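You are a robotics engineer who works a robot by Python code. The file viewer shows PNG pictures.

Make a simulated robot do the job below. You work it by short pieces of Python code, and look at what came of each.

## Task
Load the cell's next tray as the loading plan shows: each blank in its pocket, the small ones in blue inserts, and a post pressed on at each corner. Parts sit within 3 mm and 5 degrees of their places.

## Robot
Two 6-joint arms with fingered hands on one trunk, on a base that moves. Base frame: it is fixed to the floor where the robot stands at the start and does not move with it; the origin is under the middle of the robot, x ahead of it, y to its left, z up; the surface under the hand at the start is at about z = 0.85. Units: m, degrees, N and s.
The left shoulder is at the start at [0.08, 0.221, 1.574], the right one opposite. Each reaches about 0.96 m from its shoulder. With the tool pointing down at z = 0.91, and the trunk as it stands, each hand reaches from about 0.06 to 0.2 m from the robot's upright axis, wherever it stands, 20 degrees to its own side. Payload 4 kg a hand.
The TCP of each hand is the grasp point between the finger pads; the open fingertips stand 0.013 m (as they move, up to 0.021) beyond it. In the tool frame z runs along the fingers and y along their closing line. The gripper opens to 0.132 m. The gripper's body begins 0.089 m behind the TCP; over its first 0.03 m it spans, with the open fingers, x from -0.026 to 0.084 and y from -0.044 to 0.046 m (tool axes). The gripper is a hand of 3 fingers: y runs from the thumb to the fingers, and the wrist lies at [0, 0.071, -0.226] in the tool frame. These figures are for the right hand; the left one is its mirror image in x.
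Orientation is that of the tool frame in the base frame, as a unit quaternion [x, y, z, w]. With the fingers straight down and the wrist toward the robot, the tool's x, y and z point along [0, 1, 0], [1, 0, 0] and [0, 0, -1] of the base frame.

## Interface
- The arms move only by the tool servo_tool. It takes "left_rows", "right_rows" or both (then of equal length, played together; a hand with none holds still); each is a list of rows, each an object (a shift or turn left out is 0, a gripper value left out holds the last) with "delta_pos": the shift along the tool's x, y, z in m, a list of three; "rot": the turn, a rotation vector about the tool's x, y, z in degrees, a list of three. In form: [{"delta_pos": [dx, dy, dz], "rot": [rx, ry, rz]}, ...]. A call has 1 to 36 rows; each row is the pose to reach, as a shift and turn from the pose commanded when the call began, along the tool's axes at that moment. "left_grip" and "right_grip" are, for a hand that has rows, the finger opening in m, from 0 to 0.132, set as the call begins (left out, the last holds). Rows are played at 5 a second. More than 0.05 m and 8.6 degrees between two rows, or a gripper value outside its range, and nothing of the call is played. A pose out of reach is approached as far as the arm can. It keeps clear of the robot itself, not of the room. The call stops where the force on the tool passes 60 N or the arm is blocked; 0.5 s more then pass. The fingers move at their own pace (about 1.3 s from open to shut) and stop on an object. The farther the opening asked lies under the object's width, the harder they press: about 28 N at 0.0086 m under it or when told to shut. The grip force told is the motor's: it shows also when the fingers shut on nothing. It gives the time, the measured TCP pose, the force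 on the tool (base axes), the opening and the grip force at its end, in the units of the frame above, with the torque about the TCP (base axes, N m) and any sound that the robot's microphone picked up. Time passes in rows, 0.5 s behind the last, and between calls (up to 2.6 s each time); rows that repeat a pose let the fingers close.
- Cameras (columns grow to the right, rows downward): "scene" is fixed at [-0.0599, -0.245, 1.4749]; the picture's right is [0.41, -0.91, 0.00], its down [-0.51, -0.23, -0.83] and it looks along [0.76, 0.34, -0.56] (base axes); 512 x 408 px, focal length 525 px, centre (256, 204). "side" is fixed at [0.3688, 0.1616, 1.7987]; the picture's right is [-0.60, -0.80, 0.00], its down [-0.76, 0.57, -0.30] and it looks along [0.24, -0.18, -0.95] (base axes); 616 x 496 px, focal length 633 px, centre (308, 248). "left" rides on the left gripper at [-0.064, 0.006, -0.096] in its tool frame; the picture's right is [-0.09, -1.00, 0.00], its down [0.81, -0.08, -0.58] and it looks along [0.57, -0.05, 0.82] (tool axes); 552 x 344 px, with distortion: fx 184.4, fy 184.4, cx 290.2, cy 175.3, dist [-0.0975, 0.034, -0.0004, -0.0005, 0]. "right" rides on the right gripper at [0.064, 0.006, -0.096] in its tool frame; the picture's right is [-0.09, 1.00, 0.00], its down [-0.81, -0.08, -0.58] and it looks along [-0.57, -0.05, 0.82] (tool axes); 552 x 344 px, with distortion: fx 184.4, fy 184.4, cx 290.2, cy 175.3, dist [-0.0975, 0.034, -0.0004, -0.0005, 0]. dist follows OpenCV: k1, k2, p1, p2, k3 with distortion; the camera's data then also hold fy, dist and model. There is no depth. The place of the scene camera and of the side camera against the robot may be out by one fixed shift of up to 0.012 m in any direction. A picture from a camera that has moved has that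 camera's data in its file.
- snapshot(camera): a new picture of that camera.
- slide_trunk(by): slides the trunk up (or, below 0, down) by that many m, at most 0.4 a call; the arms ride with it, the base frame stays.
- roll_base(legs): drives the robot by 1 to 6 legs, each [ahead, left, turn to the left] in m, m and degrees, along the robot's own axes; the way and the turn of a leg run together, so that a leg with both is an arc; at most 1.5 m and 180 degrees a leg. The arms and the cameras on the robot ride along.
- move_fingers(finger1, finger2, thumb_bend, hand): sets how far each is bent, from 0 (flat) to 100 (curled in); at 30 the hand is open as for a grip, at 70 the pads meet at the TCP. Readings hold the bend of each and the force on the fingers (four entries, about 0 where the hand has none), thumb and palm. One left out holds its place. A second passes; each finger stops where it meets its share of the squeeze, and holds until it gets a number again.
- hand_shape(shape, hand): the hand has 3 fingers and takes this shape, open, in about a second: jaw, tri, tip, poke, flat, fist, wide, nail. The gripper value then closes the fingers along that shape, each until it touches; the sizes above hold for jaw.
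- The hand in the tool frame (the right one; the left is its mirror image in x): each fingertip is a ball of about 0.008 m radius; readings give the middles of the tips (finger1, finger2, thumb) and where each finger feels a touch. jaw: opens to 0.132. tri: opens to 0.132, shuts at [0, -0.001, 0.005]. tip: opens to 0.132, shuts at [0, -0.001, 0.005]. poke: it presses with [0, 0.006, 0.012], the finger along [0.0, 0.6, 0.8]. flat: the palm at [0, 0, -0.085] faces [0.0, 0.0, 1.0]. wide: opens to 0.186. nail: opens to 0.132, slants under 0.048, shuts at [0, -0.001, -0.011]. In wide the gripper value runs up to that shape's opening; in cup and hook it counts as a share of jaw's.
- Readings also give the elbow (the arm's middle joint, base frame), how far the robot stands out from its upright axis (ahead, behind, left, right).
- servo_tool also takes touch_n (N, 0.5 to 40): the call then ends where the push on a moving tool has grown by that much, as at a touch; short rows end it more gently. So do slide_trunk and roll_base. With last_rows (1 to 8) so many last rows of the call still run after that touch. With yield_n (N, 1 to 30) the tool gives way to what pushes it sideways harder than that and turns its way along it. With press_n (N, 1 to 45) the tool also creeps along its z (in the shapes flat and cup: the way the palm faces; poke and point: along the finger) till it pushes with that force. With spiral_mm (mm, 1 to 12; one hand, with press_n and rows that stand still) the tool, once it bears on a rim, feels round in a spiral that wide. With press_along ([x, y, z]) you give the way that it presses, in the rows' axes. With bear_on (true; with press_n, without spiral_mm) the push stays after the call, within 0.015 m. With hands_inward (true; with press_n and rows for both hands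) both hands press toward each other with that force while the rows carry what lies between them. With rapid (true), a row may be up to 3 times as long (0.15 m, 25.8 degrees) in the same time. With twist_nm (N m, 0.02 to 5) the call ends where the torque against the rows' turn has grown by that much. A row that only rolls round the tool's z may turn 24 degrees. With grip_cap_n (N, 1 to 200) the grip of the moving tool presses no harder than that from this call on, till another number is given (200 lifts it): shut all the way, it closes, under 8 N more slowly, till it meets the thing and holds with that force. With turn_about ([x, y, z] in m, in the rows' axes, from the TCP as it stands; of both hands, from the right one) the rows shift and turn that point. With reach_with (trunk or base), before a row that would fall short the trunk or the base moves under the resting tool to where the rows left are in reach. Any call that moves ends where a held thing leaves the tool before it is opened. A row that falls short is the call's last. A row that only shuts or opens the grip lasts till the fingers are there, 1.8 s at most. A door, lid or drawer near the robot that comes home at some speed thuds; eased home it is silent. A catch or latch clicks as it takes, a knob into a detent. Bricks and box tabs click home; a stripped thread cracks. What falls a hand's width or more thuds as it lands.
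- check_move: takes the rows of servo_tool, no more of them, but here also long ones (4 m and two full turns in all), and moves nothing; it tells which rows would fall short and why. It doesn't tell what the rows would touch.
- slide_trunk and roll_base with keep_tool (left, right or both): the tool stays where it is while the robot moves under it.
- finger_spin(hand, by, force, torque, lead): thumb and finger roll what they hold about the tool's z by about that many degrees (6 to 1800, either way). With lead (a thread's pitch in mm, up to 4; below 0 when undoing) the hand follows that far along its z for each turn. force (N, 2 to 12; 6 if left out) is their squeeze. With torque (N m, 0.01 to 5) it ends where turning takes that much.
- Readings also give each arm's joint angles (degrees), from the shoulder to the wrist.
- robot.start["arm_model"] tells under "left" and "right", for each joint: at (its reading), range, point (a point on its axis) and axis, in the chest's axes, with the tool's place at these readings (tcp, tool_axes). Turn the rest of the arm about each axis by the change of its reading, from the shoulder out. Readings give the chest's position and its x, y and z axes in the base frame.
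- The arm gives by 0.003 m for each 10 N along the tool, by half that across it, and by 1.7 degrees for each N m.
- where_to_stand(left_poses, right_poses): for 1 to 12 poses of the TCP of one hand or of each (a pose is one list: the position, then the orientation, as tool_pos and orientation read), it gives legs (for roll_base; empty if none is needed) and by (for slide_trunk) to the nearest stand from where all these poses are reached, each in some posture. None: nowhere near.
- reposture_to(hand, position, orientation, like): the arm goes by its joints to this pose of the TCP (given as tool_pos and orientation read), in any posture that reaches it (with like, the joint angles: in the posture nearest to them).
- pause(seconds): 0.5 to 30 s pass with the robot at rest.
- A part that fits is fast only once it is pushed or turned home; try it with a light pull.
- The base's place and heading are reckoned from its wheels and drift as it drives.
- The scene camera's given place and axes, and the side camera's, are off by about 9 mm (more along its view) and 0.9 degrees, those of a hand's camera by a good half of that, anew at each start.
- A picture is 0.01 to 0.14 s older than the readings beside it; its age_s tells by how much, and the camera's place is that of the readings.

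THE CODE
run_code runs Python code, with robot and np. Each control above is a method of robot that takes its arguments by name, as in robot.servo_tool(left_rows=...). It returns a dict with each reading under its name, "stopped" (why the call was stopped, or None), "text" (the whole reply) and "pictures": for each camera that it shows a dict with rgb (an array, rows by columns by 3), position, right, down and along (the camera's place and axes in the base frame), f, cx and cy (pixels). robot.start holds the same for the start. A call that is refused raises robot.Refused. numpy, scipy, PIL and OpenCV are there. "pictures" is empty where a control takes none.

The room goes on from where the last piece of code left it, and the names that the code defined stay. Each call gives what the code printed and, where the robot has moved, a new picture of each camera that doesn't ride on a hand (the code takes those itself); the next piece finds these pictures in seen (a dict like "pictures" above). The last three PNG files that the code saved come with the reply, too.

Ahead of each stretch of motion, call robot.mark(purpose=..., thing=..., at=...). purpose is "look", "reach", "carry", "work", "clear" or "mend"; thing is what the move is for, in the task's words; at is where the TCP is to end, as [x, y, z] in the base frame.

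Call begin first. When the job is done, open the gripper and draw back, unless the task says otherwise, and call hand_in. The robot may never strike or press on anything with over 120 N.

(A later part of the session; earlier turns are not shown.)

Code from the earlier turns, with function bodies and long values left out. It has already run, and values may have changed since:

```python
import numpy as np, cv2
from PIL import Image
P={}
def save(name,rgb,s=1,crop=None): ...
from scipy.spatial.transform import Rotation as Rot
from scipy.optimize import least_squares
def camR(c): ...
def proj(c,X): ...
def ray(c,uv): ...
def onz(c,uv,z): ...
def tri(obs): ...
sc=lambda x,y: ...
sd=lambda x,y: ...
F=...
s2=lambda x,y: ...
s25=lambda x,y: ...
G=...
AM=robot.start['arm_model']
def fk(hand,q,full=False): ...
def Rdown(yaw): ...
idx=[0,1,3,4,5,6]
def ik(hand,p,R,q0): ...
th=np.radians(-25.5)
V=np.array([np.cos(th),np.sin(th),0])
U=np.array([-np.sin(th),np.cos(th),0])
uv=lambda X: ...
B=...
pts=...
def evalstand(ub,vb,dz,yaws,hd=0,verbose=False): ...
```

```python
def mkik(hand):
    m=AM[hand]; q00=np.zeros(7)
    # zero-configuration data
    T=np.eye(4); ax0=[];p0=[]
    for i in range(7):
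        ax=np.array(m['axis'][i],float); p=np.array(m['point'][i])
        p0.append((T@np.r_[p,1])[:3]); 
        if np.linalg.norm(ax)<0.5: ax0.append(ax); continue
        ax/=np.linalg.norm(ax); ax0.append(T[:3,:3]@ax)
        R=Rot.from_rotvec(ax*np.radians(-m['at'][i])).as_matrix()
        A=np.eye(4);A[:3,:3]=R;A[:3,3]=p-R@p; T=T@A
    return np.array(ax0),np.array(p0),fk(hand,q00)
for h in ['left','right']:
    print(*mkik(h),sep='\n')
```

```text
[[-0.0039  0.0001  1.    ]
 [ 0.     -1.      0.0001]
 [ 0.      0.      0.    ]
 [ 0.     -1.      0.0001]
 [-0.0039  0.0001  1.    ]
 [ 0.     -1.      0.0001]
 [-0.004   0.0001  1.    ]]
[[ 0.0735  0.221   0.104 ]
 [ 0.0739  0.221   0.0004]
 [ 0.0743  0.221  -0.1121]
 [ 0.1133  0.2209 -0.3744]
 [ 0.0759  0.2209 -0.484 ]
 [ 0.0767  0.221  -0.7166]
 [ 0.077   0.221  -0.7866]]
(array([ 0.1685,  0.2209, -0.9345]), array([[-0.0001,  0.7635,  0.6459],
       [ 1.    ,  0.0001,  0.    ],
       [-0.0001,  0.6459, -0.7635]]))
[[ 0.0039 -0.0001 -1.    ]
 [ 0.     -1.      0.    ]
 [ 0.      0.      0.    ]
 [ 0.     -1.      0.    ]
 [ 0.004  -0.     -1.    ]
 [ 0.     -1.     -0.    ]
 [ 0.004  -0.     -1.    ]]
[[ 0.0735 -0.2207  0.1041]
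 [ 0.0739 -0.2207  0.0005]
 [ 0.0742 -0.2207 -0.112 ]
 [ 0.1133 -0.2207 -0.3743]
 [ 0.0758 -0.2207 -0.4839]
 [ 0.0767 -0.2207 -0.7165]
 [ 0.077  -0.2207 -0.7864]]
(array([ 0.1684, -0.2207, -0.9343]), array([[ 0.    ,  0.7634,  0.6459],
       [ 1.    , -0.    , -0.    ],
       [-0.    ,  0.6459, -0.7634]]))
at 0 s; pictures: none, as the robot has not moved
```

```python
Ry=lambda a:np.array([[np.cos(a),0,np.sin(a)],[0,1,0],[-np.sin(a),0,np.cos(a)]])
Rz=lambda a:np.array([[np.cos(a),-np.sin(a),0],[np.sin(a),np.cos(a),0],[0,0,1]])
R0t=np.array([[0,0.766,0.643],[1,0,0],[0,0.643,-0.766]]); R0t=Rot.from_matrix(R0t).as_matrix()
Wt=np.array([0,0.0705,-0.2258])
e1=np.array([0.038,-0.375]); e2=np.array([-0.038,-0.342]); l1=np.linalg.norm(e1); l2=np.linalg.norm(e2)
a1=np.arctan2(e1[0],-e1[1]); a2=np.arctan2(e2[0],-e2[1])
def aik(hand,p,R):
    """p,R in chest frame -> joint angles, margin"""
    s=1 if hand=='left' else -1
    w=p+R@Wt-np.array([0.0739,0.221*s,0])
    az=np.arctan2(w[1],w[0]); r=np.hypot(w[0],w[1]); d=np.hypot(r,w[2])
    c=(d*d-l1*l1-l2*l2)/(2*l1*l2)
    if c>1: return None,-99
    b=np.arccos(c); q3=b+a1-a2
    q1=np.arctan2(r,-w[2])-np.arctan2(l2*np.sin(b),l1+l2*np.cos(b))-a1
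    M=(Rz(az)@Ry(-(q1+q3))).T@R@R0t.T
    # M=Rz(a)Ry(bb)Rz(cc), bb>0 => q5=-bb
    bb=np.arccos(np.clip(M[2,2],-1,1)); a=np.arctan2(M[1,2],M[0,2]); cc=np.arctan2(M[2,1],-M[2,0])
    q=np.degrees([s*az,q1,0,q3,s*a,-bb,s*cc])
    rg=np.array(AM[hand]['range'])[idx]
    return q,np.min(np.minimum(q[idx]-rg[:,0],rg[:,1]-q[idx]))
for h in ['left','right']: print(aik(h,np.array(AM[h]['tcp']),np.array(AM[h]['tool_axes']).T),AM[h]['at'])
def standq(hand,ub,vb,dz,hd,v,u,z,yaw):
    Rb=Rz(np.radians(hd))
    p=Rb.T@(np.array([v,u,z])-[vb,ub,1.5735+dz])-[0.006,0,0]
    return aik(hand,p,Rb.T@Rdown(yaw))
yaws=np.arange(-180,180,15)
def table(hand,ub,vb,dz,hd=0):
    print(hand,ub,vb,dz,hd); print('                    ',' '.join('%4d'%y for y in yaws))
    for pt in pts:
        print('%-20s'%str(pt),' '.join('%4s'%(lambda m:'%d'%m if m>0 else '.')(standq(hand,ub,vb,dz,hd,*pt,y)[1]) for y in yaws))
table('right',0.6,0.07,-0.12)
table('right',0.55,0.03,-0.12)
table('right',0.45,0.05,-0.12)
table('left',0.15,0.05,-0.12)
```

```text
(array([   1.8527,   51.9389,    0.    ,   17.4821,   -1.246 , -109.0527,   -1.8371]), np.float64(5.947346562049262)) [1.86, 52.72, 0.0, 15.31, -1.25, -107.88, -1.82]
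(array([   5.0506,   44.1692,    0.    ,   32.7804,   -3.6014, -116.4396,   -5.4946]), np.float64(-1.4395710657922365)) [5.09, 44.15, 0.0, 32.26, -3.63, -116.12, -5.51]
right 0.6 0.07 -0.12 0
                     -180 -165 -150 -135 -120 -105  -90  -75  -60  -45  -30  -15    0   15   30   45   60   75   90  105  120  135  150  165
(0.459, 0.659, 0.91)   35   24    7    .   14   30   32   24   14    5    .    .    .    .    .    .    .    .    .    .    0    9   18   27
(0.693, 0.659, 0.91)   27    8    .   15   33   44   36   29   22   18    .    .    .    .    .    .    .    .   15   19   24   32   39   43
(0.693, 0.659, 0.96)   23    6    .   13   29   37   30   22   15    9    4    2    .    .    .    .    .    2    5   11   17   25   32   39
(0.693, 0.349, 0.91)    .   14   31   38   30   21   13    6    .    .    .    .    .    .    .    .    2    9   17   25   33   40   24    6
(0.46, 0.349, 0.91)     .   19   23   25   20   10    1    .    .    .    .    .    .    .    .    .    .    .    8   17   26   24   22    5
(0.661, 0.049, 0.87)   36   49   42   35   28    .    .    .    .    .    .    .    .    .    .    .   31   37   45   47   29    9    .   17
(0.661, 0.049, 0.95)   30   38   31   23   16   10    5    4    .    .    .    .    .    4    6   12   18   26   33   40   24    6    .   13
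(0.608, 0.03, 0.95)    34   33   25   17    9    2    .    .    .    .    .    .    .    .    2    9   17   25   33   34   18    1    0   17
(0.48, 0.039, 0.87)    41   32   23   14    6    .    .    .    .    .    .    .    .    0    7   15   24   33   42   29   10    .   13   31
(0.49, 0.22, 0.865)    25   39   33   24   14    5    .    .    .    .    .    .    .    .    .    0    8   17   27   37   37   19    .    6
(0.48, 0.5, 0.88)      19    .    5   25   33   31   21   12    3    .    .    .    .    .    .    .    .    .    .    6   15   25   34   33
right 0.55 0.03 -0.12 0
                     -180 -165 -150 -135 -120 -105  -90  -75  -60  -45  -30  -15    0   15   30   45   60   75   90  105  120  135  150  165
(0.459, 0.659, 0.91)   37   25    8    .   12   29   35   27   18    9    1    .    .    .    .    .    .    .    .    .    3   11   20   29
(0.693, 0.659, 0.91)   33   13    .   14   34   38   27    .    .    .    .    .    .    .    .    .    .    .    .    .    .    .   28   39
(0.693, 0.659, 0.96)   29   10    .   12   30   45   39   31    .    .    .    .    .    .    .    .    .    .    .    .    .   32   40   46
(0.693, 0.349, 0.91)    .    8   26   43   36   28   20   13    8    4    4    .    .    .    5    4    7   12   18   26   34   41   31   13
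(0.46, 0.349, 0.91)     .    7   25   29   26   16    7    .    .    .    .    .    .    .    .    .    .    .    3   12   22   30   28   15
(0.661, 0.049, 0.87)   30   48   46   38   25    .    .    .    .    .    .    .    .    .    .    .   12   34   43   50   37   18    .    9
(0.661, 0.049, 0.95)   24   40   35   27   20   14    9    .    .    .    .    .    .    .    9   12   17   24   32   39   31   14    .    6
(0.608, 0.03, 0.95)    27   36   29   21   13    6    0    .    .    .    .    .    .    .    0    7   14   22   30   37   25    8    .   10
(0.48, 0.039, 0.87)    39   37   28   19   10    2    .    .    .    .    .    .    .    .    3   11   19   28   37   37   20    1    2   22
(0.49, 0.22, 0.865)    14   32   39   30   21   11    3    .    .    .    .    .    .    .    .    .    4   13   22   31   40   30   11    .
(0.48, 0.5, 0.88)      24    5    .   18   35   35   26   16    7    .    .    .    .    .    .    .    .    .    .    5   14   23   32   40
right 0.45 0.05 -0.12 0
                     -180 -165 -150 -135 -120 -105  -90  -75  -60  -45  -30  -15    0   15   30   45   60   75   90  105  120  135  150  165
(0.459, 0.659, 0.91)   35   36   19    1    1   19   36   35   27   19   11    4    .    .    .    .    .    .    .    .    4   11   19   27
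(0.693, 0.659, 0.91)    .   20    4    5   20    .    .    .    .    .    .    .    .    .    .    .    .    .    .    .    .    .    .    .
(0.693, 0.659, 0.96)   33   23    2    2   23   32   17    .    .    .    .    .    .    .    .    .    .    .    .    .    .    .    .   17
(0.693, 0.349, 0.91)    7    .   14   32   40   32   24   17   10    5    1    0    0    1    0    0    2    7   13   20   28   36   41   25
(0.46, 0.349, 0.91)    17    .    5   23   29   27   17    8    .    .    .    .    .    .    .    .    .    .    .    2   11   21   30   28
(0.661, 0.049, 0.87)   17   35   44   36   28   20   14    9    6    8    .    .    .    6    7   11   17   24   32   40   44   27    7    .
(0.661, 0.049, 0.95)   13   29   33   26   18   10    2    .    .    .    .    .    .    .    .    .    6   14   22   30   37   22    5    .
(0.608, 0.03, 0.95)    17   32   29   21   12    4    .    .    .    .    .    .    .    .    .    .    4   12   21   29   32   17    0    0
(0.48, 0.039, 0.87)    29   40   31   22   12    4    .    .    .    .    .    .    .    .    .    2   10   20   29   38   32   14    .   10
(0.49, 0.22, 0.865)     .   15   33   38   29   19   10    1    .    .    .    .    .    .    .    .    .    3   12   21   31   38   30   11
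(0.48, 0.5, 0.88)      38   21    2    1   20   37   35   26   17    8    0    .    .    .    .    .    .    .    .    0    8   16   25   34
left 0.15 0.05 -0.12 0
                     -180 -165 -150 -135 -120 -105  -90  -75  -60  -45  -30  -15    0   15   30   45   60   75   90  105  120  135  150  165
(0.459, 0.659, 0.91)   36   23    5    .   15   31   32   24   15    6    .    .    .    .    .    .    .    .    .    .    2   10   19   28
(0.693, 0.659, 0.91)   27    8    .   16   34   46   39   32   25    .    .    .    .    .    .    .    .    .    .    .   29   35   42   45
(0.693, 0.659, 0.96)   24    6    .   13   30   39   32   25   18   14    .    .    .    .    .    .    .    .   14   15   21   28   35   40
(0.693, 0.349, 0.91)    .   13   31   40   32   24   16    9    3    .    .    .    .    .    .    .    4   11   18   26   34   42   26    8
(0.46, 0.349, 0.91)     .   16   26   27   21   11    2    .    .    .    .    .    .    .    .    .    .    .    7   16   26   26   25    7
(0.661, 0.049, 0.87)   35   50   43   33    .    .    .    .    .    .    .    .    .    .    .    .   18   35   45   50   32   12    .   15
(0.661, 0.049, 0.95)   29   40   33   25   18   13   10    .    .    .    .    .    .    .   10   14   20   27   34   41   26    8    .   11
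(0.608, 0.03, 0.95)    32   35   27   19   12    5    .    .    .    .    .    .    .    .    3   10   17   25   33   36   20    3    .   16
(0.48, 0.039, 0.87)    42   34   25   16    8    1    .    .    .    .    .    .    .    .    7   15   23   32   41   32   13    .   10   28
(0.49, 0.22, 0.865)    22   39   35   26   16    7    .    .    .    .    .    .    .    .    .    .    7   16   26   35   39   22    2    2
(0.48, 0.5, 0.88)      19    .    5   24   36   31   22   12    4    .    .    .    .    .    .    .    .    .    .    6   15   25   34   36
at 0 s; pictures: none, as the robot has not moved
```

```python
S={'r':robot.start}
def upd(r): S['r']=r; return r
def pose(hand='right',r=None):
    r=r or S['r']; return np.array(r[hand+'_tool_pos'],float),Rot.from_quat(r[hand+'_orientation']).as_matrix()
def rows_from(poses,p0,R0):
    return [{'delta_pos':[float(x) for x in R0.T@(p-p0)],'rot':[float(x) for x in np.degrees(Rot.from_matrix(R0.T@R).as_rotvec())]} for p,R in poses]
def maxstep(poses,p0,R0):
    ps=[(p0,R0)]+poses
    return max(np.linalg.norm(a[0]-b[0]) for a,b in zip(ps,ps[1:])),max(np.degrees(Rot.from_matrix(a[1].T@b[1]).magnitude()) for a,b in zip(ps,ps[1:]))
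def ease(n,k=0.25):
    t=(np.arange(200)+.5)/200; v=np.minimum(1,np.minimum(t,1-t)/k+0.15); s=np.r_[0,np.cumsum(v)]; s/=s[-1]
    return np.interp(np.arange(1,n+1)/n,np.linspace(0,1,201),s)
def jpath(hand,q1,n):
    q0=np.array(S['r'][hand+'_joint angles']); pm,Rm=pose(hand); pf,Rf=fk(hand,q0)
    ps=[fk(hand,q0+(np.array(q1)-q0)*s) for s in ease(n)]
    return [(p-pf+pm,R@Rf.T@Rm) for p,R in ps]
UB,VB,DZ=0.585,0.065,-0.11
qR,m=standq('right',UB,VB,DZ,0,0.50,0.42,0.99,120); print(qR,m)
qL=np.array([28,-5,0,120,0,-100,0.])
n=20
pr=jpath('right',qR,n); pl=jpath('left',qL,n)
print(maxstep(pr,*pose('right')),maxstep(pl,*pose('left')))
for a,b in zip(pr,pl): print(uv(a[0]),a[1][:,2].round(2),uv(b[0]),b[1][:,2].round(2),b[0])
r=robot.check_move(left_rows=rows_from(pl,*pose('left')),right_rows=rows_from(pr,*pose('right'))); print(r['text'])
```

```text
[ -20.101    -2.5269    0.      120.8145  -41.0688 -105.4049 -115.8685] 9.595069238867893
(np.float64(0.023573797818694415), np.float64(7.938076225193679)) (np.float64(0.02763533017025438), np.float64(3.757059822120459))
[[0.0239 0.6815 0.9846]] [ 0.01  0.01 -1.  ] [[0.4967 0.4721 0.9826]] [ 0.01  0.   -1.  ] [0.6399 0.2451 0.9826]
[[0.0311 0.6806 0.9833]] [ 0.03  0.02 -1.  ] [[0.5046 0.4721 0.9791]] [ 0.04  0.   -1.  ] [0.6434 0.2522 0.9791]
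[[0.0412 0.6784 0.9821]] [ 0.06  0.04 -1.  ] [[0.5157 0.4715 0.9748]] [ 0.08  0.01 -1.  ] [0.6476 0.2625 0.9748]
[[0.0537 0.674  0.9816]] [ 0.09  0.07 -0.99] [[0.5298 0.4693 0.9704]] [ 0.13  0.01 -0.99] [0.6517 0.2762 0.9704]
[[0.0669 0.6666 0.9822]] [ 0.12  0.11 -0.99] [[0.5455 0.4649 0.9671]] [ 0.18  0.02 -0.98] [0.6544 0.2922 0.9671]
[[0.0785 0.657  0.9842]] [ 0.13  0.14 -0.98] [[0.5602 0.4585 0.9658]] [ 0.24  0.04 -0.97] [0.655  0.3083 0.9658]
[[0.0882 0.6455 0.9875]] [ 0.14  0.17 -0.98] [[0.5738 0.4502 0.9666]] [ 0.29  0.05 -0.95] [0.6533 0.3241 0.9666]
[[0.0958 0.6323 0.9918]] [ 0.14  0.19 -0.97] [[0.5862 0.4401 0.9694]] [ 0.35  0.07 -0.94] [0.6495 0.3396 0.9694]
[[0.1011 0.6177 0.9972]] [ 0.13  0.2  -0.97] [[0.5971 0.4283 0.9744]] [ 0.4   0.09 -0.91] [0.6436 0.3545 0.9744]
[[0.104  0.602  1.0036]] [ 0.12  0.21 -0.97] [[0.6065 0.4149 0.9815]] [ 0.44  0.12 -0.89] [0.6356 0.3688 0.9815]
[[0.1045 0.5855 1.011 ]] [ 0.11  0.22 -0.97] [[0.6143 0.4001 0.9906]] [ 0.49  0.15 -0.86] [0.6256 0.3822 0.9906]
[[0.1026 0.5685 1.0194]] [ 0.09  0.21 -0.97] [[0.6204 0.384  1.0019]] [ 0.53  0.17 -0.83] [0.6137 0.3947 1.0019]
[[0.0982 0.5513 1.0289]] [ 0.07  0.19 -0.98] [[0.6248 0.3666 1.0152]] [ 0.57  0.2  -0.79] [0.5999 0.4061 1.0152]
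[[0.0915 0.5341 1.0394]] [ 0.05  0.17 -0.98] [[0.6273 0.3483 1.0306]] [ 0.61  0.24 -0.76] [0.5844 0.4163 1.0306]
[[0.0824 0.5172 1.051 ]] [ 0.04  0.14 -0.99] [[0.628  0.3291 1.0479]] [ 0.64  0.27 -0.72] [0.5674 0.4251 1.0479]
[[0.0712 0.5009 1.0638]] [ 0.02  0.1  -0.99] [[0.6267 0.3092 1.0671]] [ 0.67  0.3  -0.68] [0.5489 0.4325 1.0671]
[[0.06   0.4873 1.0757]] [ 0.01  0.06 -1.  ] [[0.6241 0.2918 1.085 ]] [ 0.69  0.33 -0.64] [0.5321 0.4377 1.085 ]
[[0.0504 0.4773 1.0854]] [ 0.01  0.03 -1.  ] [[0.6212 0.2783 1.0997]] [ 0.71  0.36 -0.61] [0.5186 0.4409 1.0997]
[[0.0434 0.4706 1.0925]] [ 0.01  0.01 -1.  ] [[0.6187 0.2688 1.1102]] [ 0.72  0.37 -0.59] [0.509  0.4427 1.1102]
[[0.0393 0.467  1.0966]] [ 0.01 -0.01 -1.  ] [[0.6171 0.2636 1.1163]] [ 0.72  0.38 -0.58] [0.5036 0.4435 1.1163]
every row is in reach
left fingertips at the last pose, as now bent (base frame): [[0.546, 0.455, 1.177], [0.535, 0.476, 1.177], [0.464, 0.425, 1.055]]
right fingertips at the last pose, as now bent (base frame): [[0.388, -0.107, 1.093], [0.409, -0.095, 1.093], [0.473, -0.23, 1.095]]
at 0 s; pictures: scene, side
```

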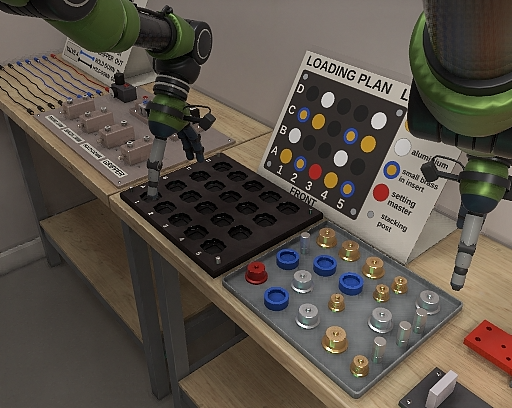

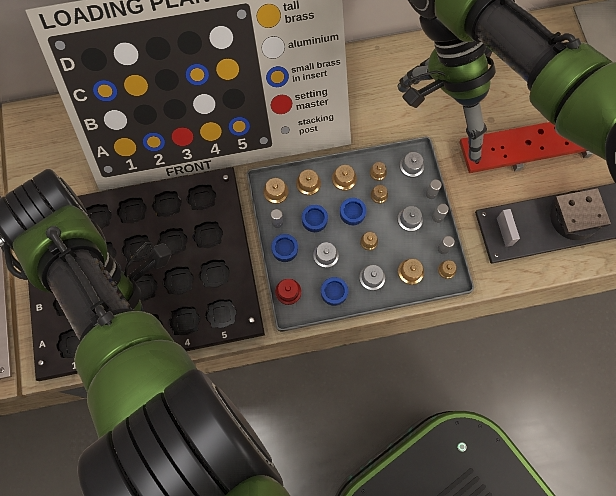

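```python
import pickle
SH=[]
def shot(tag,cam='right'):
    r=robot.snapshot(camera=cam); c=dict(r['pictures'][cam]); c['tag']=tag
    rr=r if 'right_tool_pos' in r else S['r']
    c['p'],c['R']=pose('right',rr); c['tips']=np.array(rr['right_fingertips']); c['w']=rr['right_gripper_width']; c['cam']=cam
    SH.append(c); return c
c=dict(P['right']); c['tag']='start'; c['p'],c['R']=pose('right',robot.start); c['tips']=np.array(robot.start['right_fingertips']); c['w']=.132;c['cam']='right'; SH.append(c)
def brief(r):
    p,R=pose('right',r)
    print('t',r['time'],'stop',r['stopped'],'p',p,'F',r['right_contact_force'],'M',r['right_moment'],'w',r['right_gripper_width'],'gf',r['right_grasp_force'],'ff',r['right_finger forces'])
pl=[(np.r_[p[:2],max(p[2],0.985)],R) for p,R in pl]
robot.mark(purpose='reach',thing='parts bin and tray (hands up for the drive to them)',at=[float(x) for x in pr[-1][0]])
r=upd(robot.servo_tool(left_rows=rows_from(pl,*pose('left')),right_rows=rows_from(pr,*pose('right')),right_grip=0.062))
print(r['text'])
c=shot('ready0'); save('a.png',c['rgb'],2.5)
print(robot.snapshot(camera='right').keys())
```

```text
time: 5.4
left_tool_pos: [0.4985, 0.4443, 1.1196]
left_orientation: [0.455, 0.762, 0.395, 0.237]
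left_contact_force: [0.1, -0.2, -0.1]
left_moment: [-0.01, -0.02, -0.01]
left_gripper_width: 0.1322
left_grasp_force: 0.0
left_shape: jaw
left_bend: [30.0, 30.0, 30.0]
left_finger forces: [0.0, 0.0, 0.0, 0.1, 0.1, 0.0]
left_fingertips: [[-0.0123, 0.0741, 0.0049], [0.0119, 0.0735, 0.0056], [-0.0002, -0.0751, 0.0039]]
left_joint angles: [28.3, -5.4, 0.0, 120.5, 0.2, -100.3, 0.0]
left_elbow: [0.0824, 0.222, 1.1986]
right_tool_pos: [0.4357, -0.166, 1.0972]
right_orientation: [-0.258, 0.966, -0.003, 0.004]
right_contact_force: [0.7, 1.1, -0.6]
right_moment: [0.03, -0.01, 0.0]
right_gripper_width: 0.0616
right_grasp_force: 0.0
right_shape: jaw
right_bend: [52.0, 52.0, 51.0]
right_finger forces: [0.0, 0.1, 0.0, 0.0, 0.0, 0.1]
right_fingertips: [[0.0123, 0.0385, 0.0052], [-0.0116, 0.0381, 0.0058], [0.0, -0.0403, 0.0037]]
right_joint angles: [-20.2, -3.1, 0.0, 121.1, -41.3, -104.8, -115.4]
right_elbow: [0.0973, -0.2115, 1.1968]
left joints allow a turn about the tool's z of: [170.0, -170.0]
right joints allow a turn about the tool's z of: [10.0, -60.0]
trunk travel left (down, up): [-0.826, 0.014]
robot x, y, heading: [0.0006, 0.0009, -0.1]
stands out: [0.558, 0.29, 0.489, 0.312]
chest position: [0.0029, 0.0012, 1.5737]
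chest axes: [[1.0, 0.0, -0.0015], [0.0, 1.0, -0.0004], [0.0015, 0.0004, 1.0]]
dict_keys(['stopped', 'text', 'taken', 'pictures'])
at 5 s; pictures: scene, side, a.png
```

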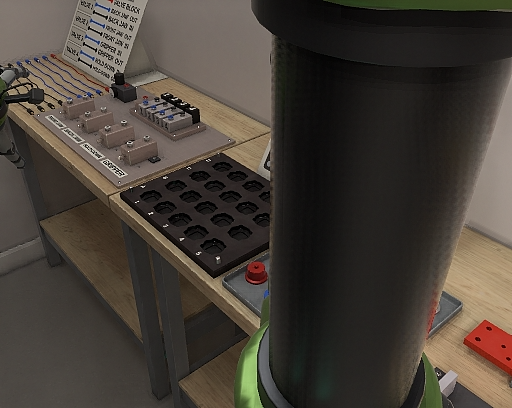

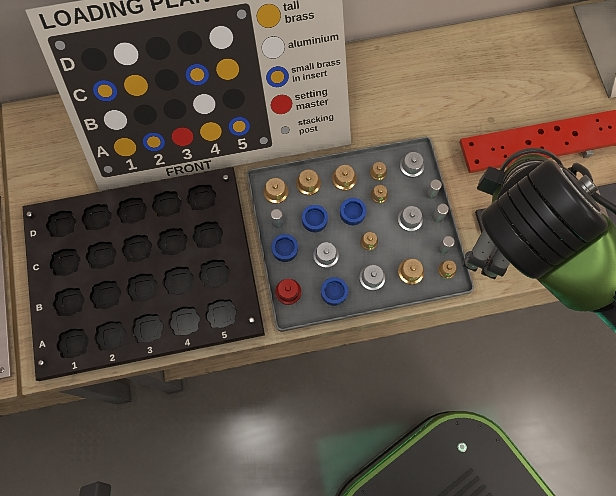

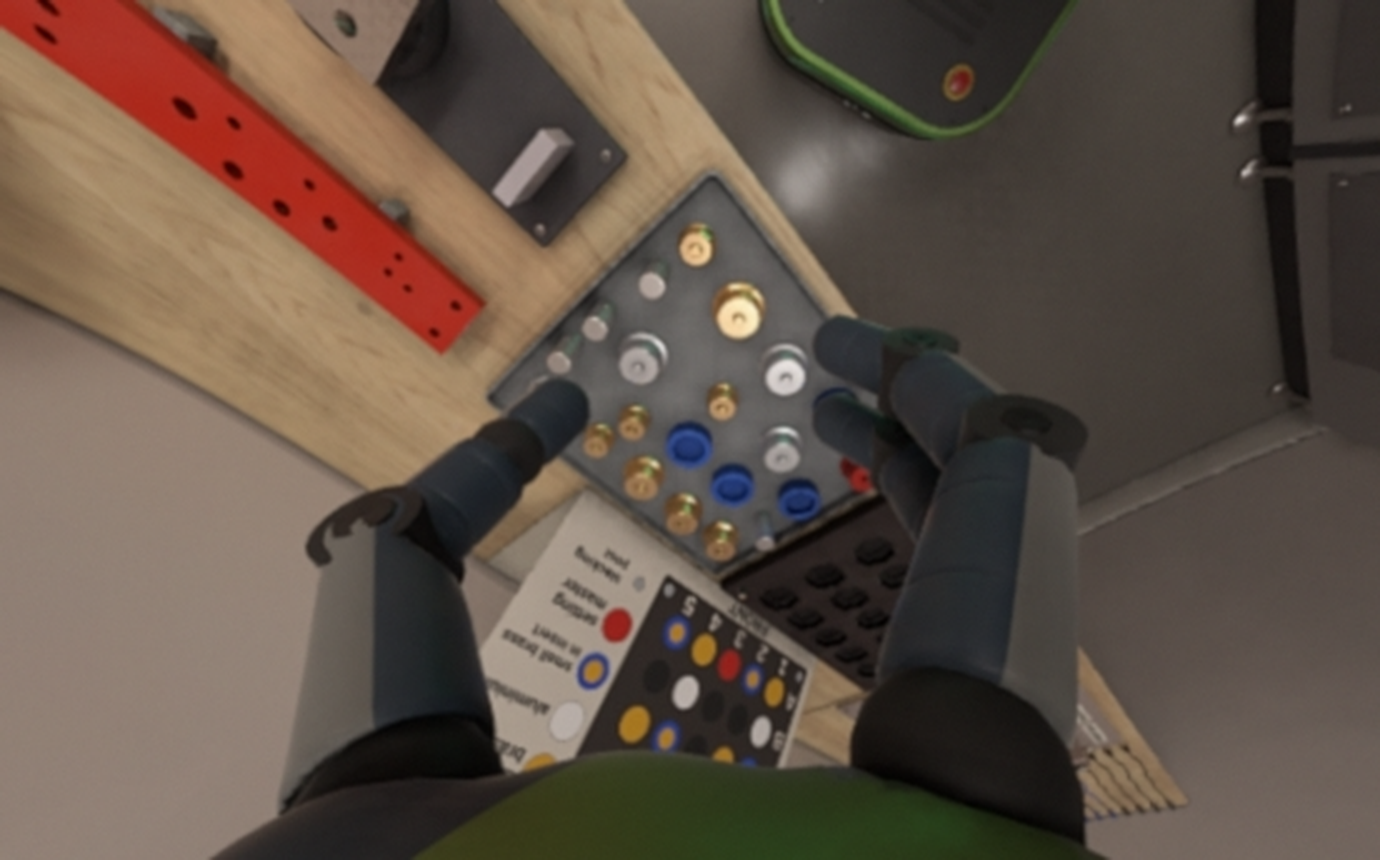

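```python
P1={k:dict(v) for k,v in seen.items()}
for c in SH:
    print(c['tag'],c['R'].T@(c['position']-c['p']),(camR(c)@c['R']).ravel())
c=SH[0]
CT={k:c[k] for k in ['f','fy','cx','cy','dist']}
CT['position']=np.array([0.064,0.006,-0.096]); M=camR(c)@c['R']; M=Rot.from_matrix(M).as_matrix(); CT['right'],CT['down'],CT['along']=M
def onx(c,uv_,x):
    d=ray(c,uv_); t=(x-c['position'][0])/d[:,0]; return c['position']+d*t[:,None]
for c in SH[:2]:
    im=cv2.resize(c['rgb'],None,fx=2.5,fy=2.5,interpolation=cv2.INTER_CUBIC)
    im=(255*(im/255.)**0.6).astype(np.uint8)
    for t in c['tips']:
        q=proj(CT,t)[0]*2.5; d=np.linalg.norm(t-CT['position'])
        cv2.circle(im,(int(q[0]),int(q[1])),int(184.4*2.5*0.008/d),(255,0,0),1)
    Image.fromarray(im).save(c['tag']+'.png')
print('thumb',onx(CT,[s25(560,407),s25(510,450),s25(410,545),s25(385,720)],0))
print('f1',onx(CT,[s25(842,342),s25(915,365),s25(1010,455),s25(980,680)],0.012))
save('c.png',P1['side']['rgb'],5,(10,160,280,390))
```

```text
start [ 0.0652  0.0042 -0.0962] [-0.0936  0.9956  0.0014 -0.8148 -0.0757 -0.5748 -0.5721 -0.0549  0.8183]
ready0 [ 0.0636  0.0068 -0.0966] [-0.0919  0.9958 -0.0015 -0.8142 -0.076  -0.5755 -0.5733 -0.0517  0.8178]
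thumb [[ 0.     -0.0486  0.0178]
 [ 0.     -0.056  -0.0024]
 [ 0.     -0.0656 -0.0343]
 [ 0.     -0.0492 -0.0686]]
f1 [[ 0.012   0.0324  0.0192]
 [ 0.012   0.0466  0.0029]
 [ 0.012   0.0514 -0.0334]
 [ 0.012   0.0293 -0.0718]]
at 5 s; pictures: start.png, ready0.png, c.png
```

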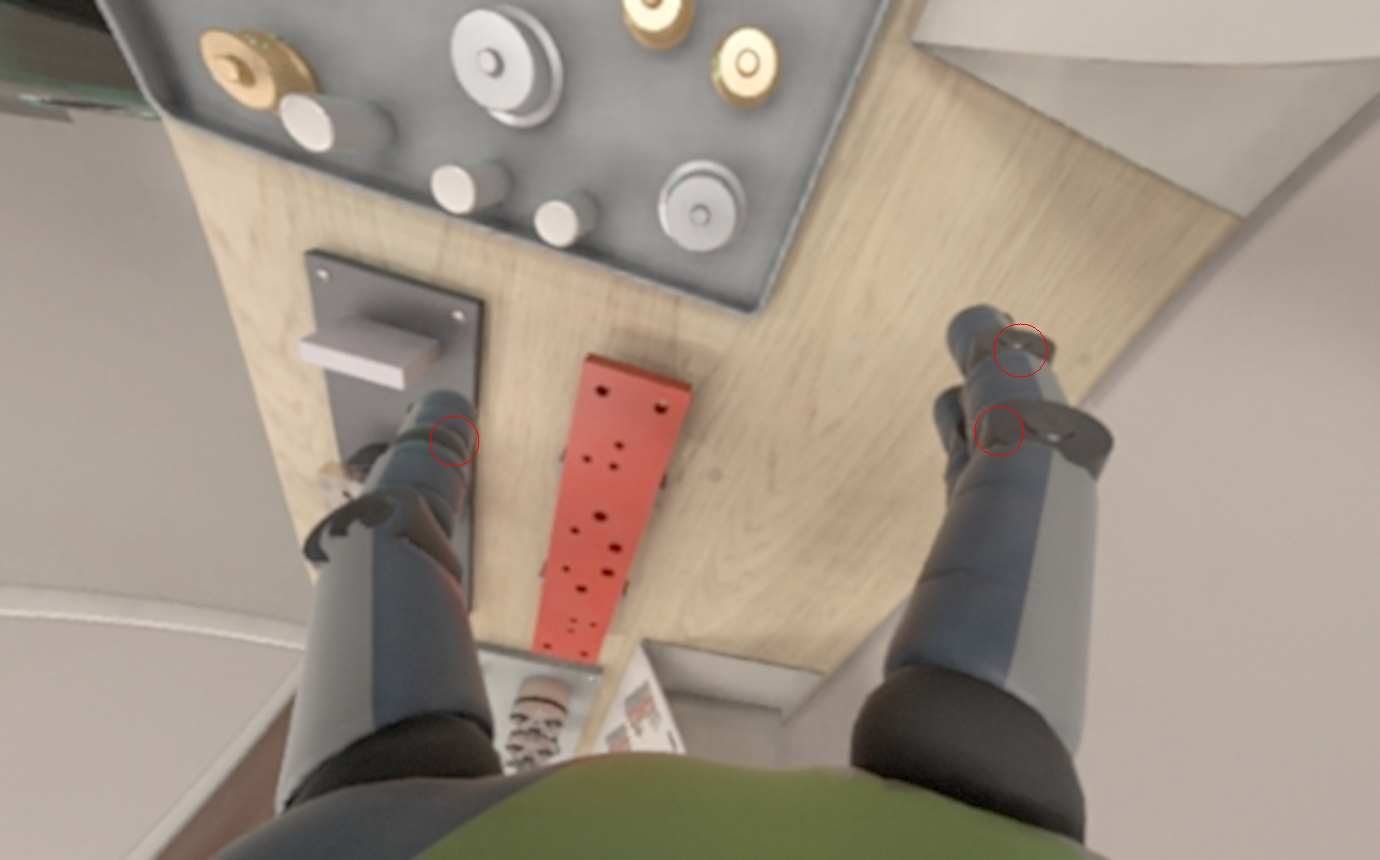

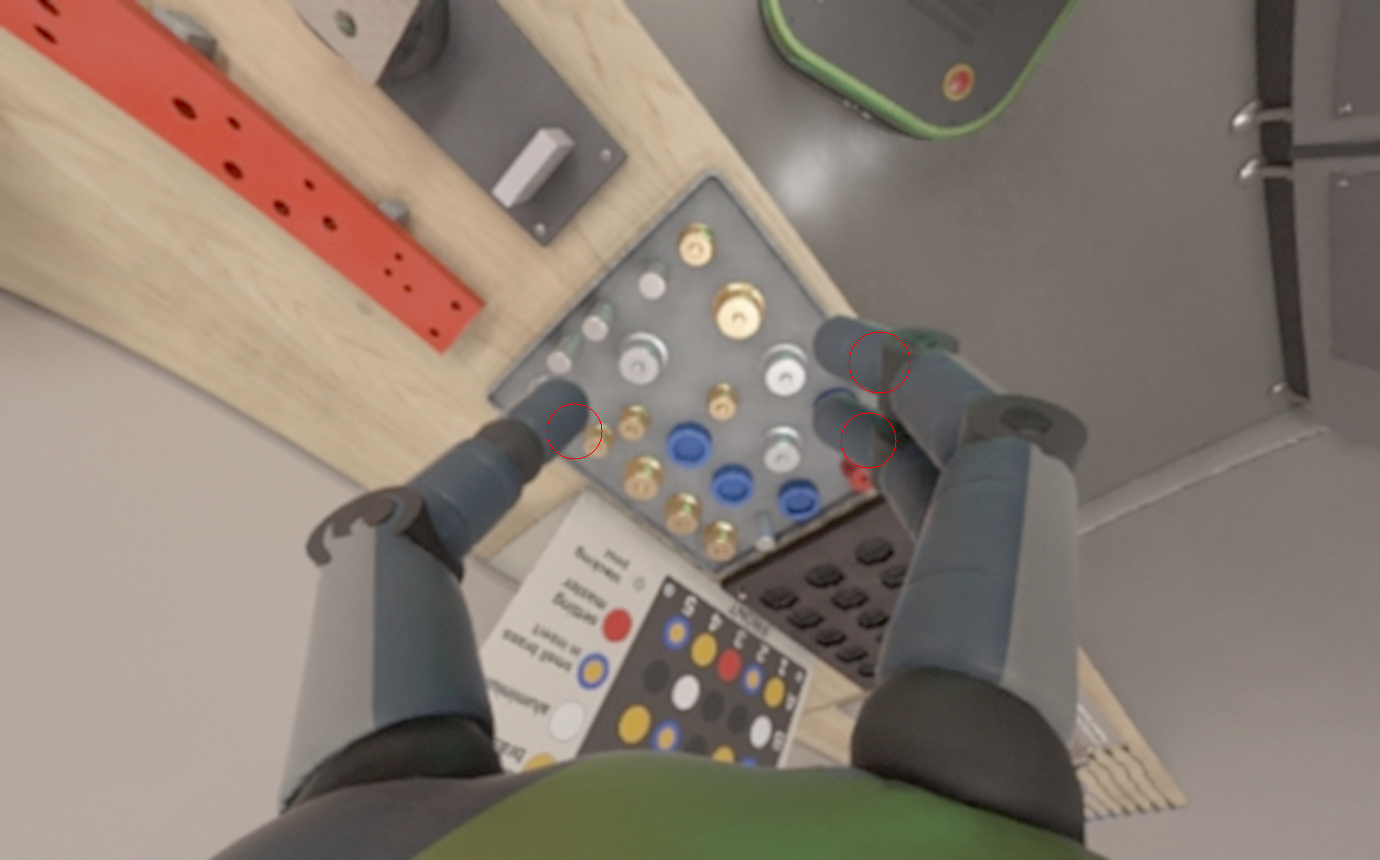

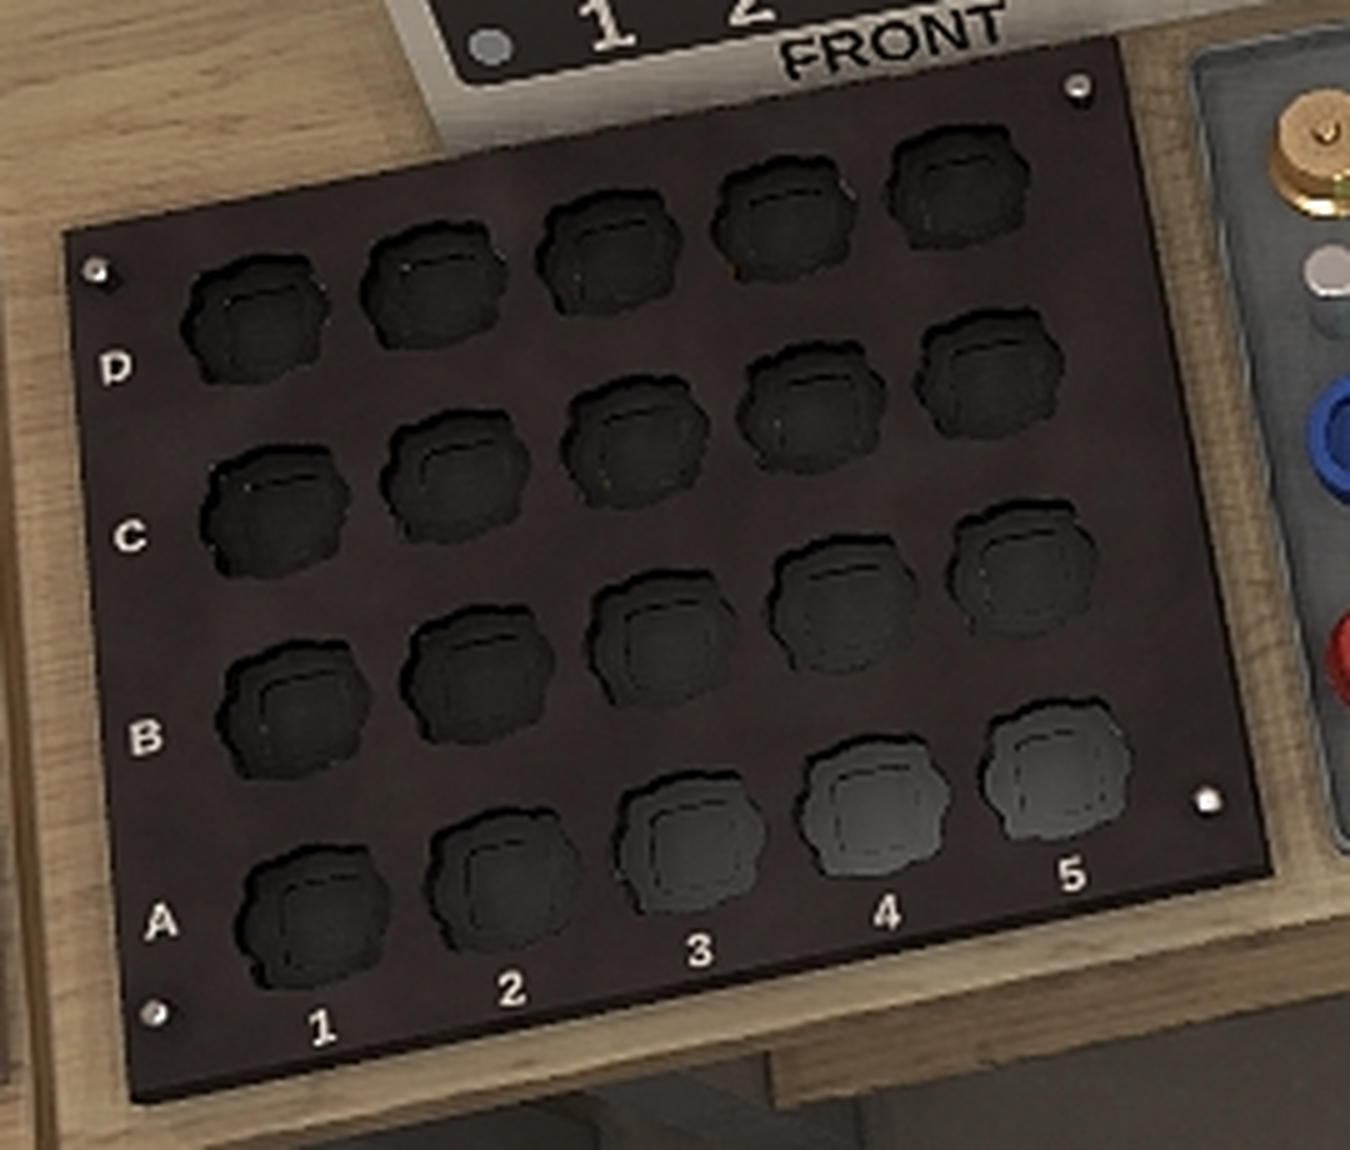

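```python
print('cmd',pr[-1][0],Rot.from_matrix(pr[-1][1]).as_quat())
tgt=0.50*V+0.42*U+[0,0,0.99]
robot.mark(purpose='reach',thing='parts bin and tray (stand in front of them)',at=[float(x) for x in tgt])
r=upd(robot.roll_base(legs=[[0.194,0.561,-25.4]])); brief(r); print(r['robot x, y, heading'])
if not r['stopped']:
    c=shot('ready1'); save('a.png',c['rgb'],2.5)
    r=upd(robot.slide_trunk(by=DZ)); print(r['text'])
    c=shot('ready2'); save('b.png',c['rgb'],2.5)
```

```text
cmd [ 0.4384 -0.1656  1.0966] [-0.259   0.9659 -0.0046  0.0031]
t 9.4 stop None p [0.6406 0.186  1.0974] F [-0.4, -0.3, -0.4] M [-0.01, 0.0, 0.01] w 0.0616 gf 0.1 ff [0.0, 0.1, 0.1, 0.0, 0.0, 0.0]
[0.3099, 0.519, -24.6]
time: 11.3
left_tool_pos: [0.9486, 0.7142, 1.0088]
left_orientation: [0.607, 0.647, 0.336, 0.316]
left_contact_force: [0.2, -0.4, 1.2]
left_moment: [-0.02, -0.02, -0.01]
left_gripper_width: 0.1322
left_grasp_force: 0.0
left_shape: jaw
left_bend: [30.0, 30.0, 30.0]
left_finger forces: [0.1, 0.0, 0.0, 0.1, 0.0, 0.0]
left_fingertips: [[-0.0123, 0.0741, 0.0049], [0.0119, 0.0735, 0.0056], [-0.0002, -0.0751, 0.0039]]
left_joint angles: [28.1, -5.3, 0.0, 120.5, 0.1, -100.2, 0.1]
left_elbow: [0.4808, 0.6855, 1.0888]
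right_tool_pos: [0.6387, 0.1864, 0.9886]
right_orientation: [-0.047, 0.999, -0.004, 0.003]
right_contact_force: [0.0, -1.0, -0.8]
right_moment: [0.0, -0.01, -0.03]
right_gripper_width: 0.0616
right_grasp_force: 0.0
right_shape: jaw
right_bend: [52.0, 52.0, 51.0]
right_finger forces: [0.0, 0.0, 0.0, 0.1, 0.0, 0.0]
right_fingertips: [[0.0123, 0.0385, 0.0052], [-0.0116, 0.0381, 0.0058], [0.0, -0.0403, 0.0037]]
right_joint angles: [-20.3, -2.9, 0.0, 121.0, -41.5, -104.9, -115.5]
right_elbow: [0.3085, 0.2817, 1.0882]
trunk travel left (down, up): [-0.716, 0.124]
robot x, y, heading: [0.3098, 0.5189, -24.6]
stands out: [0.559, 0.29, 0.489, 0.312]
chest position: [0.3137, 0.5163, 1.4639]
chest axes: [[0.9092, -0.4163, -0.0018], [0.4163, 0.9092, -0.0005], [0.0018, -0.0003, 1.0]]
at 11 s; pictures: scene, side, a.png, b.png
```

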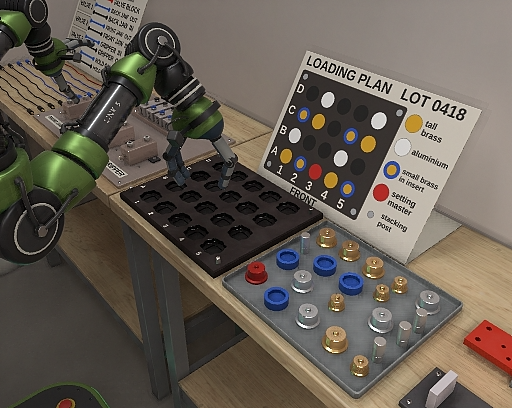

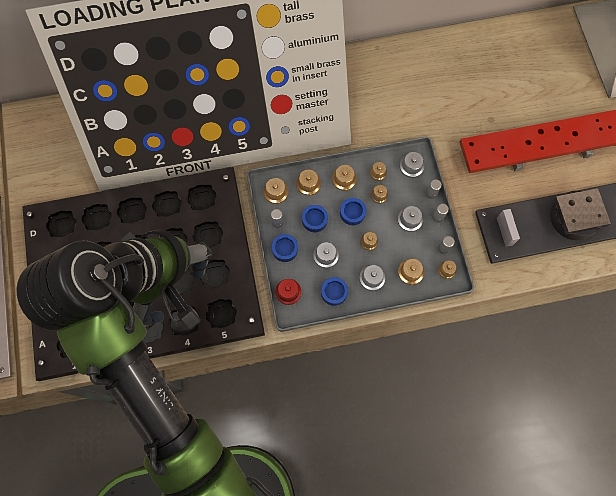

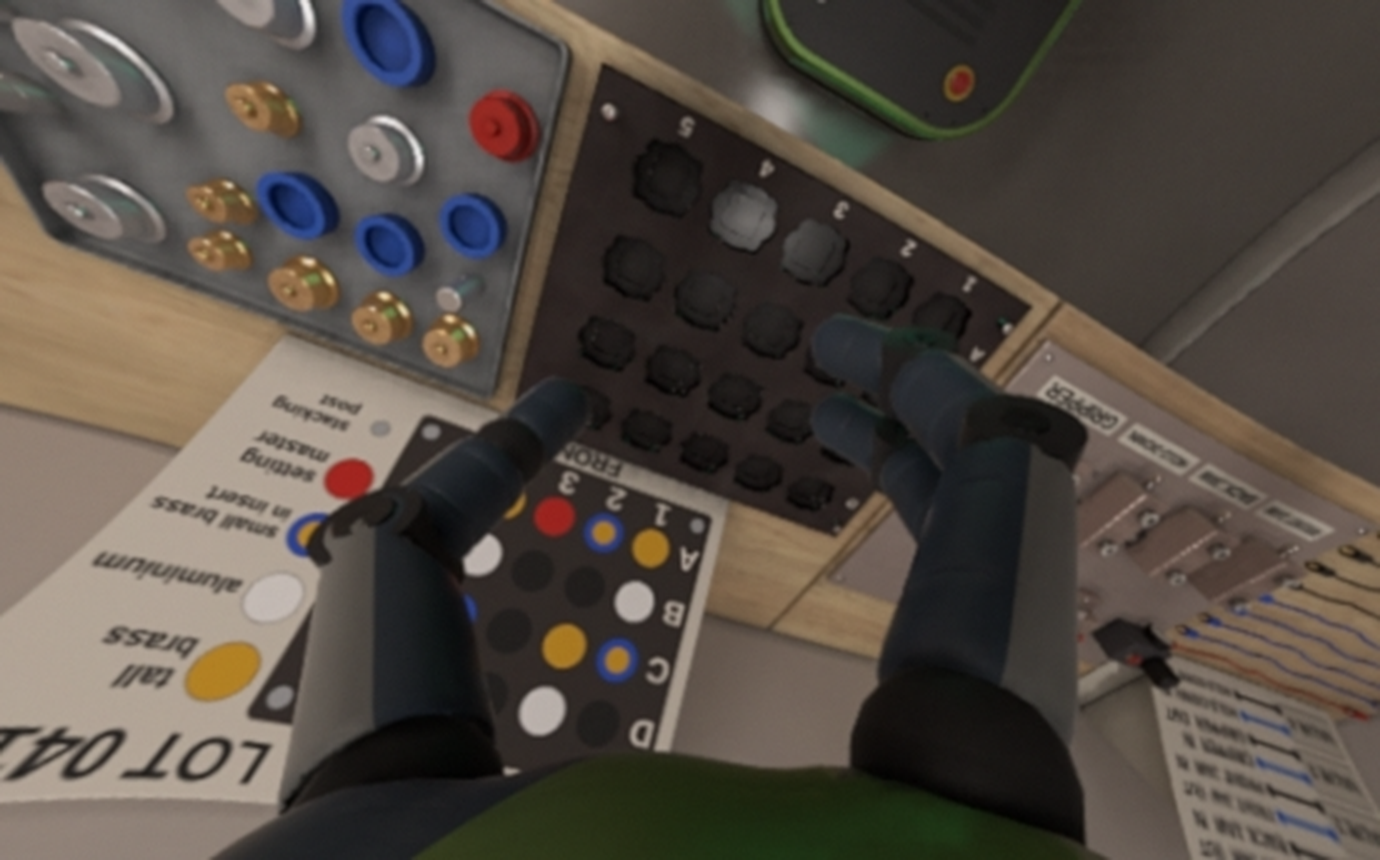

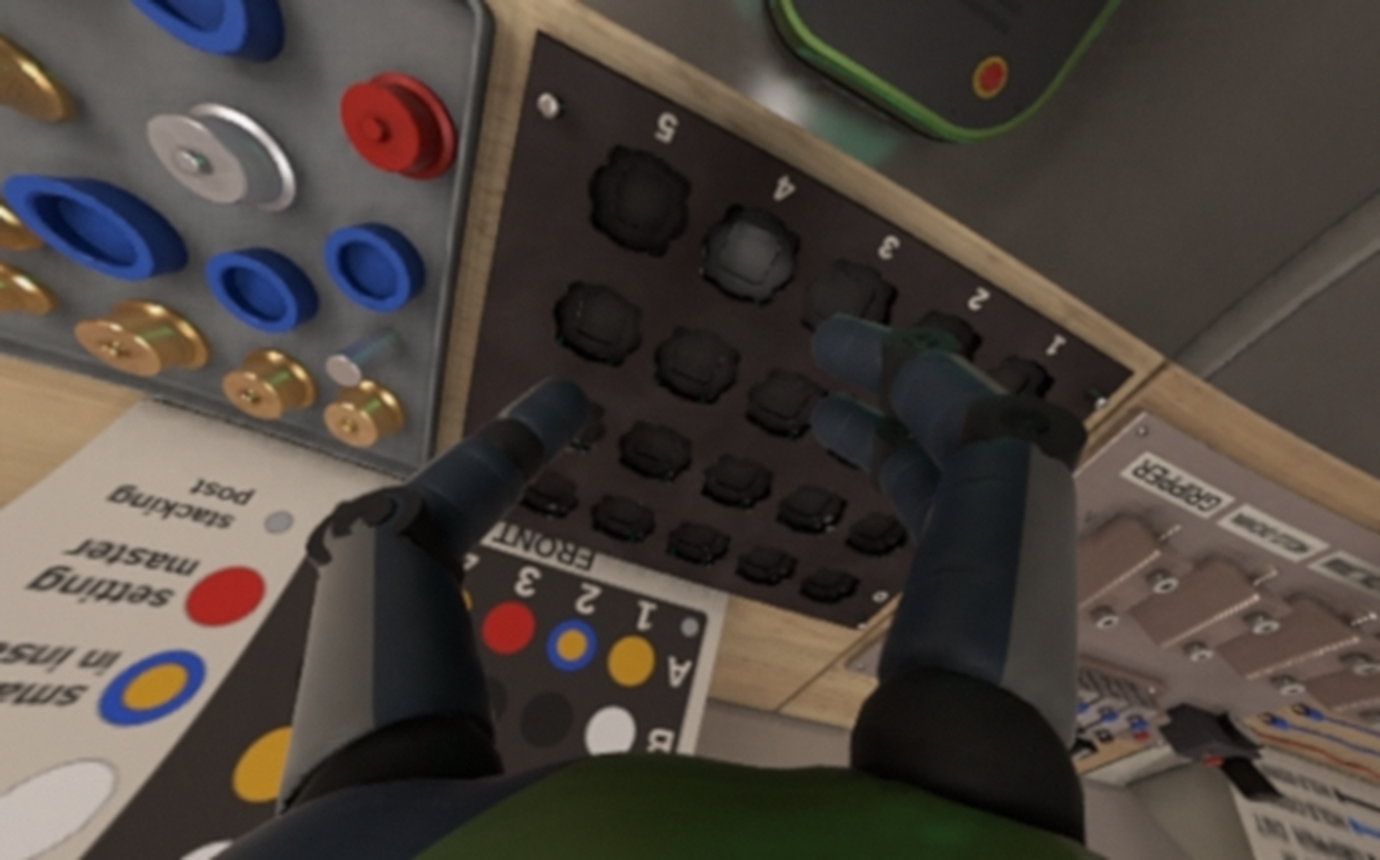

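```python
P2={k:dict(v) for k,v in seen.items()}
for c in SH:
    print(c['tag'],c['R'].T@(c['position']-c['p']),np.degrees(Rot.from_matrix((camR(c)@c['R']).T@camR(CT)).as_rotvec()))
from scipy.ndimage import map_coordinates,gaussian_filter
def samp(img,xy):  # continuous coords, pixel centre at +0.5
    return np.stack([map_coordinates(img[...,k],[xy[...,1]-.5,xy[...,0]-.5],order=1,mode='nearest') for k in range(img.shape[2])],-1)
def prep(c):
    if 'fl' not in c: c['fl']=gaussian_filter(255*(c['rgb'].astype(float)/255)**0.8,(0.5,0.5,0))
    return c['fl']
def edges(c,q,nrm,rng=3,sign=None,step=0.25):
    img=prep(c); t=np.arange(-rng-0.75,rng+0.751,step)
    tg=np.c_[-nrm[:,1],nrm[:,0]]
    v=sum(samp(img,q[:,None]+t[None,:,None]*nrm[:,None]+s*tg[:,None]) for s in(-.7,0,.7))/3
    k=3; g=v[:,2*k:]-v[:,:-2*k]; tt=t[k:-k]
    m=np.linalg.norm(g,axis=2) if sign is None else g@np.array(sign,float)
    i=np.argmax(m[:,1:-1],1)+1; a=np.arange(len(q)); y0,y1,y2=m[a,i-1],m[a,i],m[a,i+1]
    ok=(y1>=y0)&(y1>=y2); off=tt[i]+step*np.clip(0.5*(y0-y2)/np.minimum(y0-2*y1+y2,-1e-6),-1,1)
    e=q+off[:,None]*nrm
    H,W=img.shape[:2]; ok&=(e[:,0]>3)&(e[:,0]<W-3)&(e[:,1]>3)&(e[:,1]<H-3)
    return e,np.where(ok,y1,0)
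def show(name,c,crop,s,curves=(),dots=(),gam=0.75):
    x0,y0,x1,y1=crop
    im=np.array(Image.fromarray(c['rgb']).crop(crop).resize((int((x1-x0)*s),int((y1-y0)*s)),Image.BICUBIC))
    im=np.ascontiguousarray((255*(im/255.)**gam).astype(np.uint8))
    for q in curves:
        cv2.polylines(im,[np.round(((q-[x0,y0])*s-.5)*16).astype(np.int32)],False,(0,255,0),1,cv2.LINE_AA,4)
    for q in dots:
        for p in np.atleast_2d(q): cv2.circle(im,tuple(int(x) for x in np.round((p-[x0,y0])*s-.5)),1,(255,0,255),-1)
    if name: Image.fromarray(im).save(name)
    return im
# fingertip silhouettes: (shot, tip, centre guess, arc of outward angles)
TG=[(0,0,(977,333),(150,290)),(0,1,(959,411),(150,250)),(0,2,(447,417),(220,360)),
    (1,0,(842,344),(110,290)),(1,1,(839,419),(120,250)),(1,2,(561,405),(240,390)),(2,0,(842,344),(120,290)),(3,2,(561,405),(230,330))]
TE=[]
for si,ti,ctr,(a0,a1) in TG:
    a=np.radians(np.linspace(a0,a1,16)); n_=np.c_[np.cos(a),np.sin(a)]
    e,s=edges(SH[si],np.array(ctr)/2.5+n_*(11.3 if ti==0 else 10.5),n_,2)
    TE.append((si,ti,e[s>4]))
ims=[]
for si in (0,1):
    ims.append(show(None,SH[si],(150,110,430,200),5,dots=[e for s,t,e in TE if s==si]))
ims.append(show(None,SH[2],(150,110,430,200),5,dots=[e for s,t,e in TE if s>=2]))
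Image.fromarray(np.vstack(ims)).save('a.png')
```

```text
start [ 0.0652  0.0042 -0.0962] [-0.  0.  0.]
ready0 [ 0.0636  0.0068 -0.0966] [-0.1601 -0.0707 -0.0942]
ready1 [ 0.0649  0.0069 -0.0976] [0.0291 0.1552 0.0709]
ready2 [ 0.0653  0.0056 -0.098 ] [-0.0793  0.1558  0.0058]
at 11 s; pictures: a.png
```

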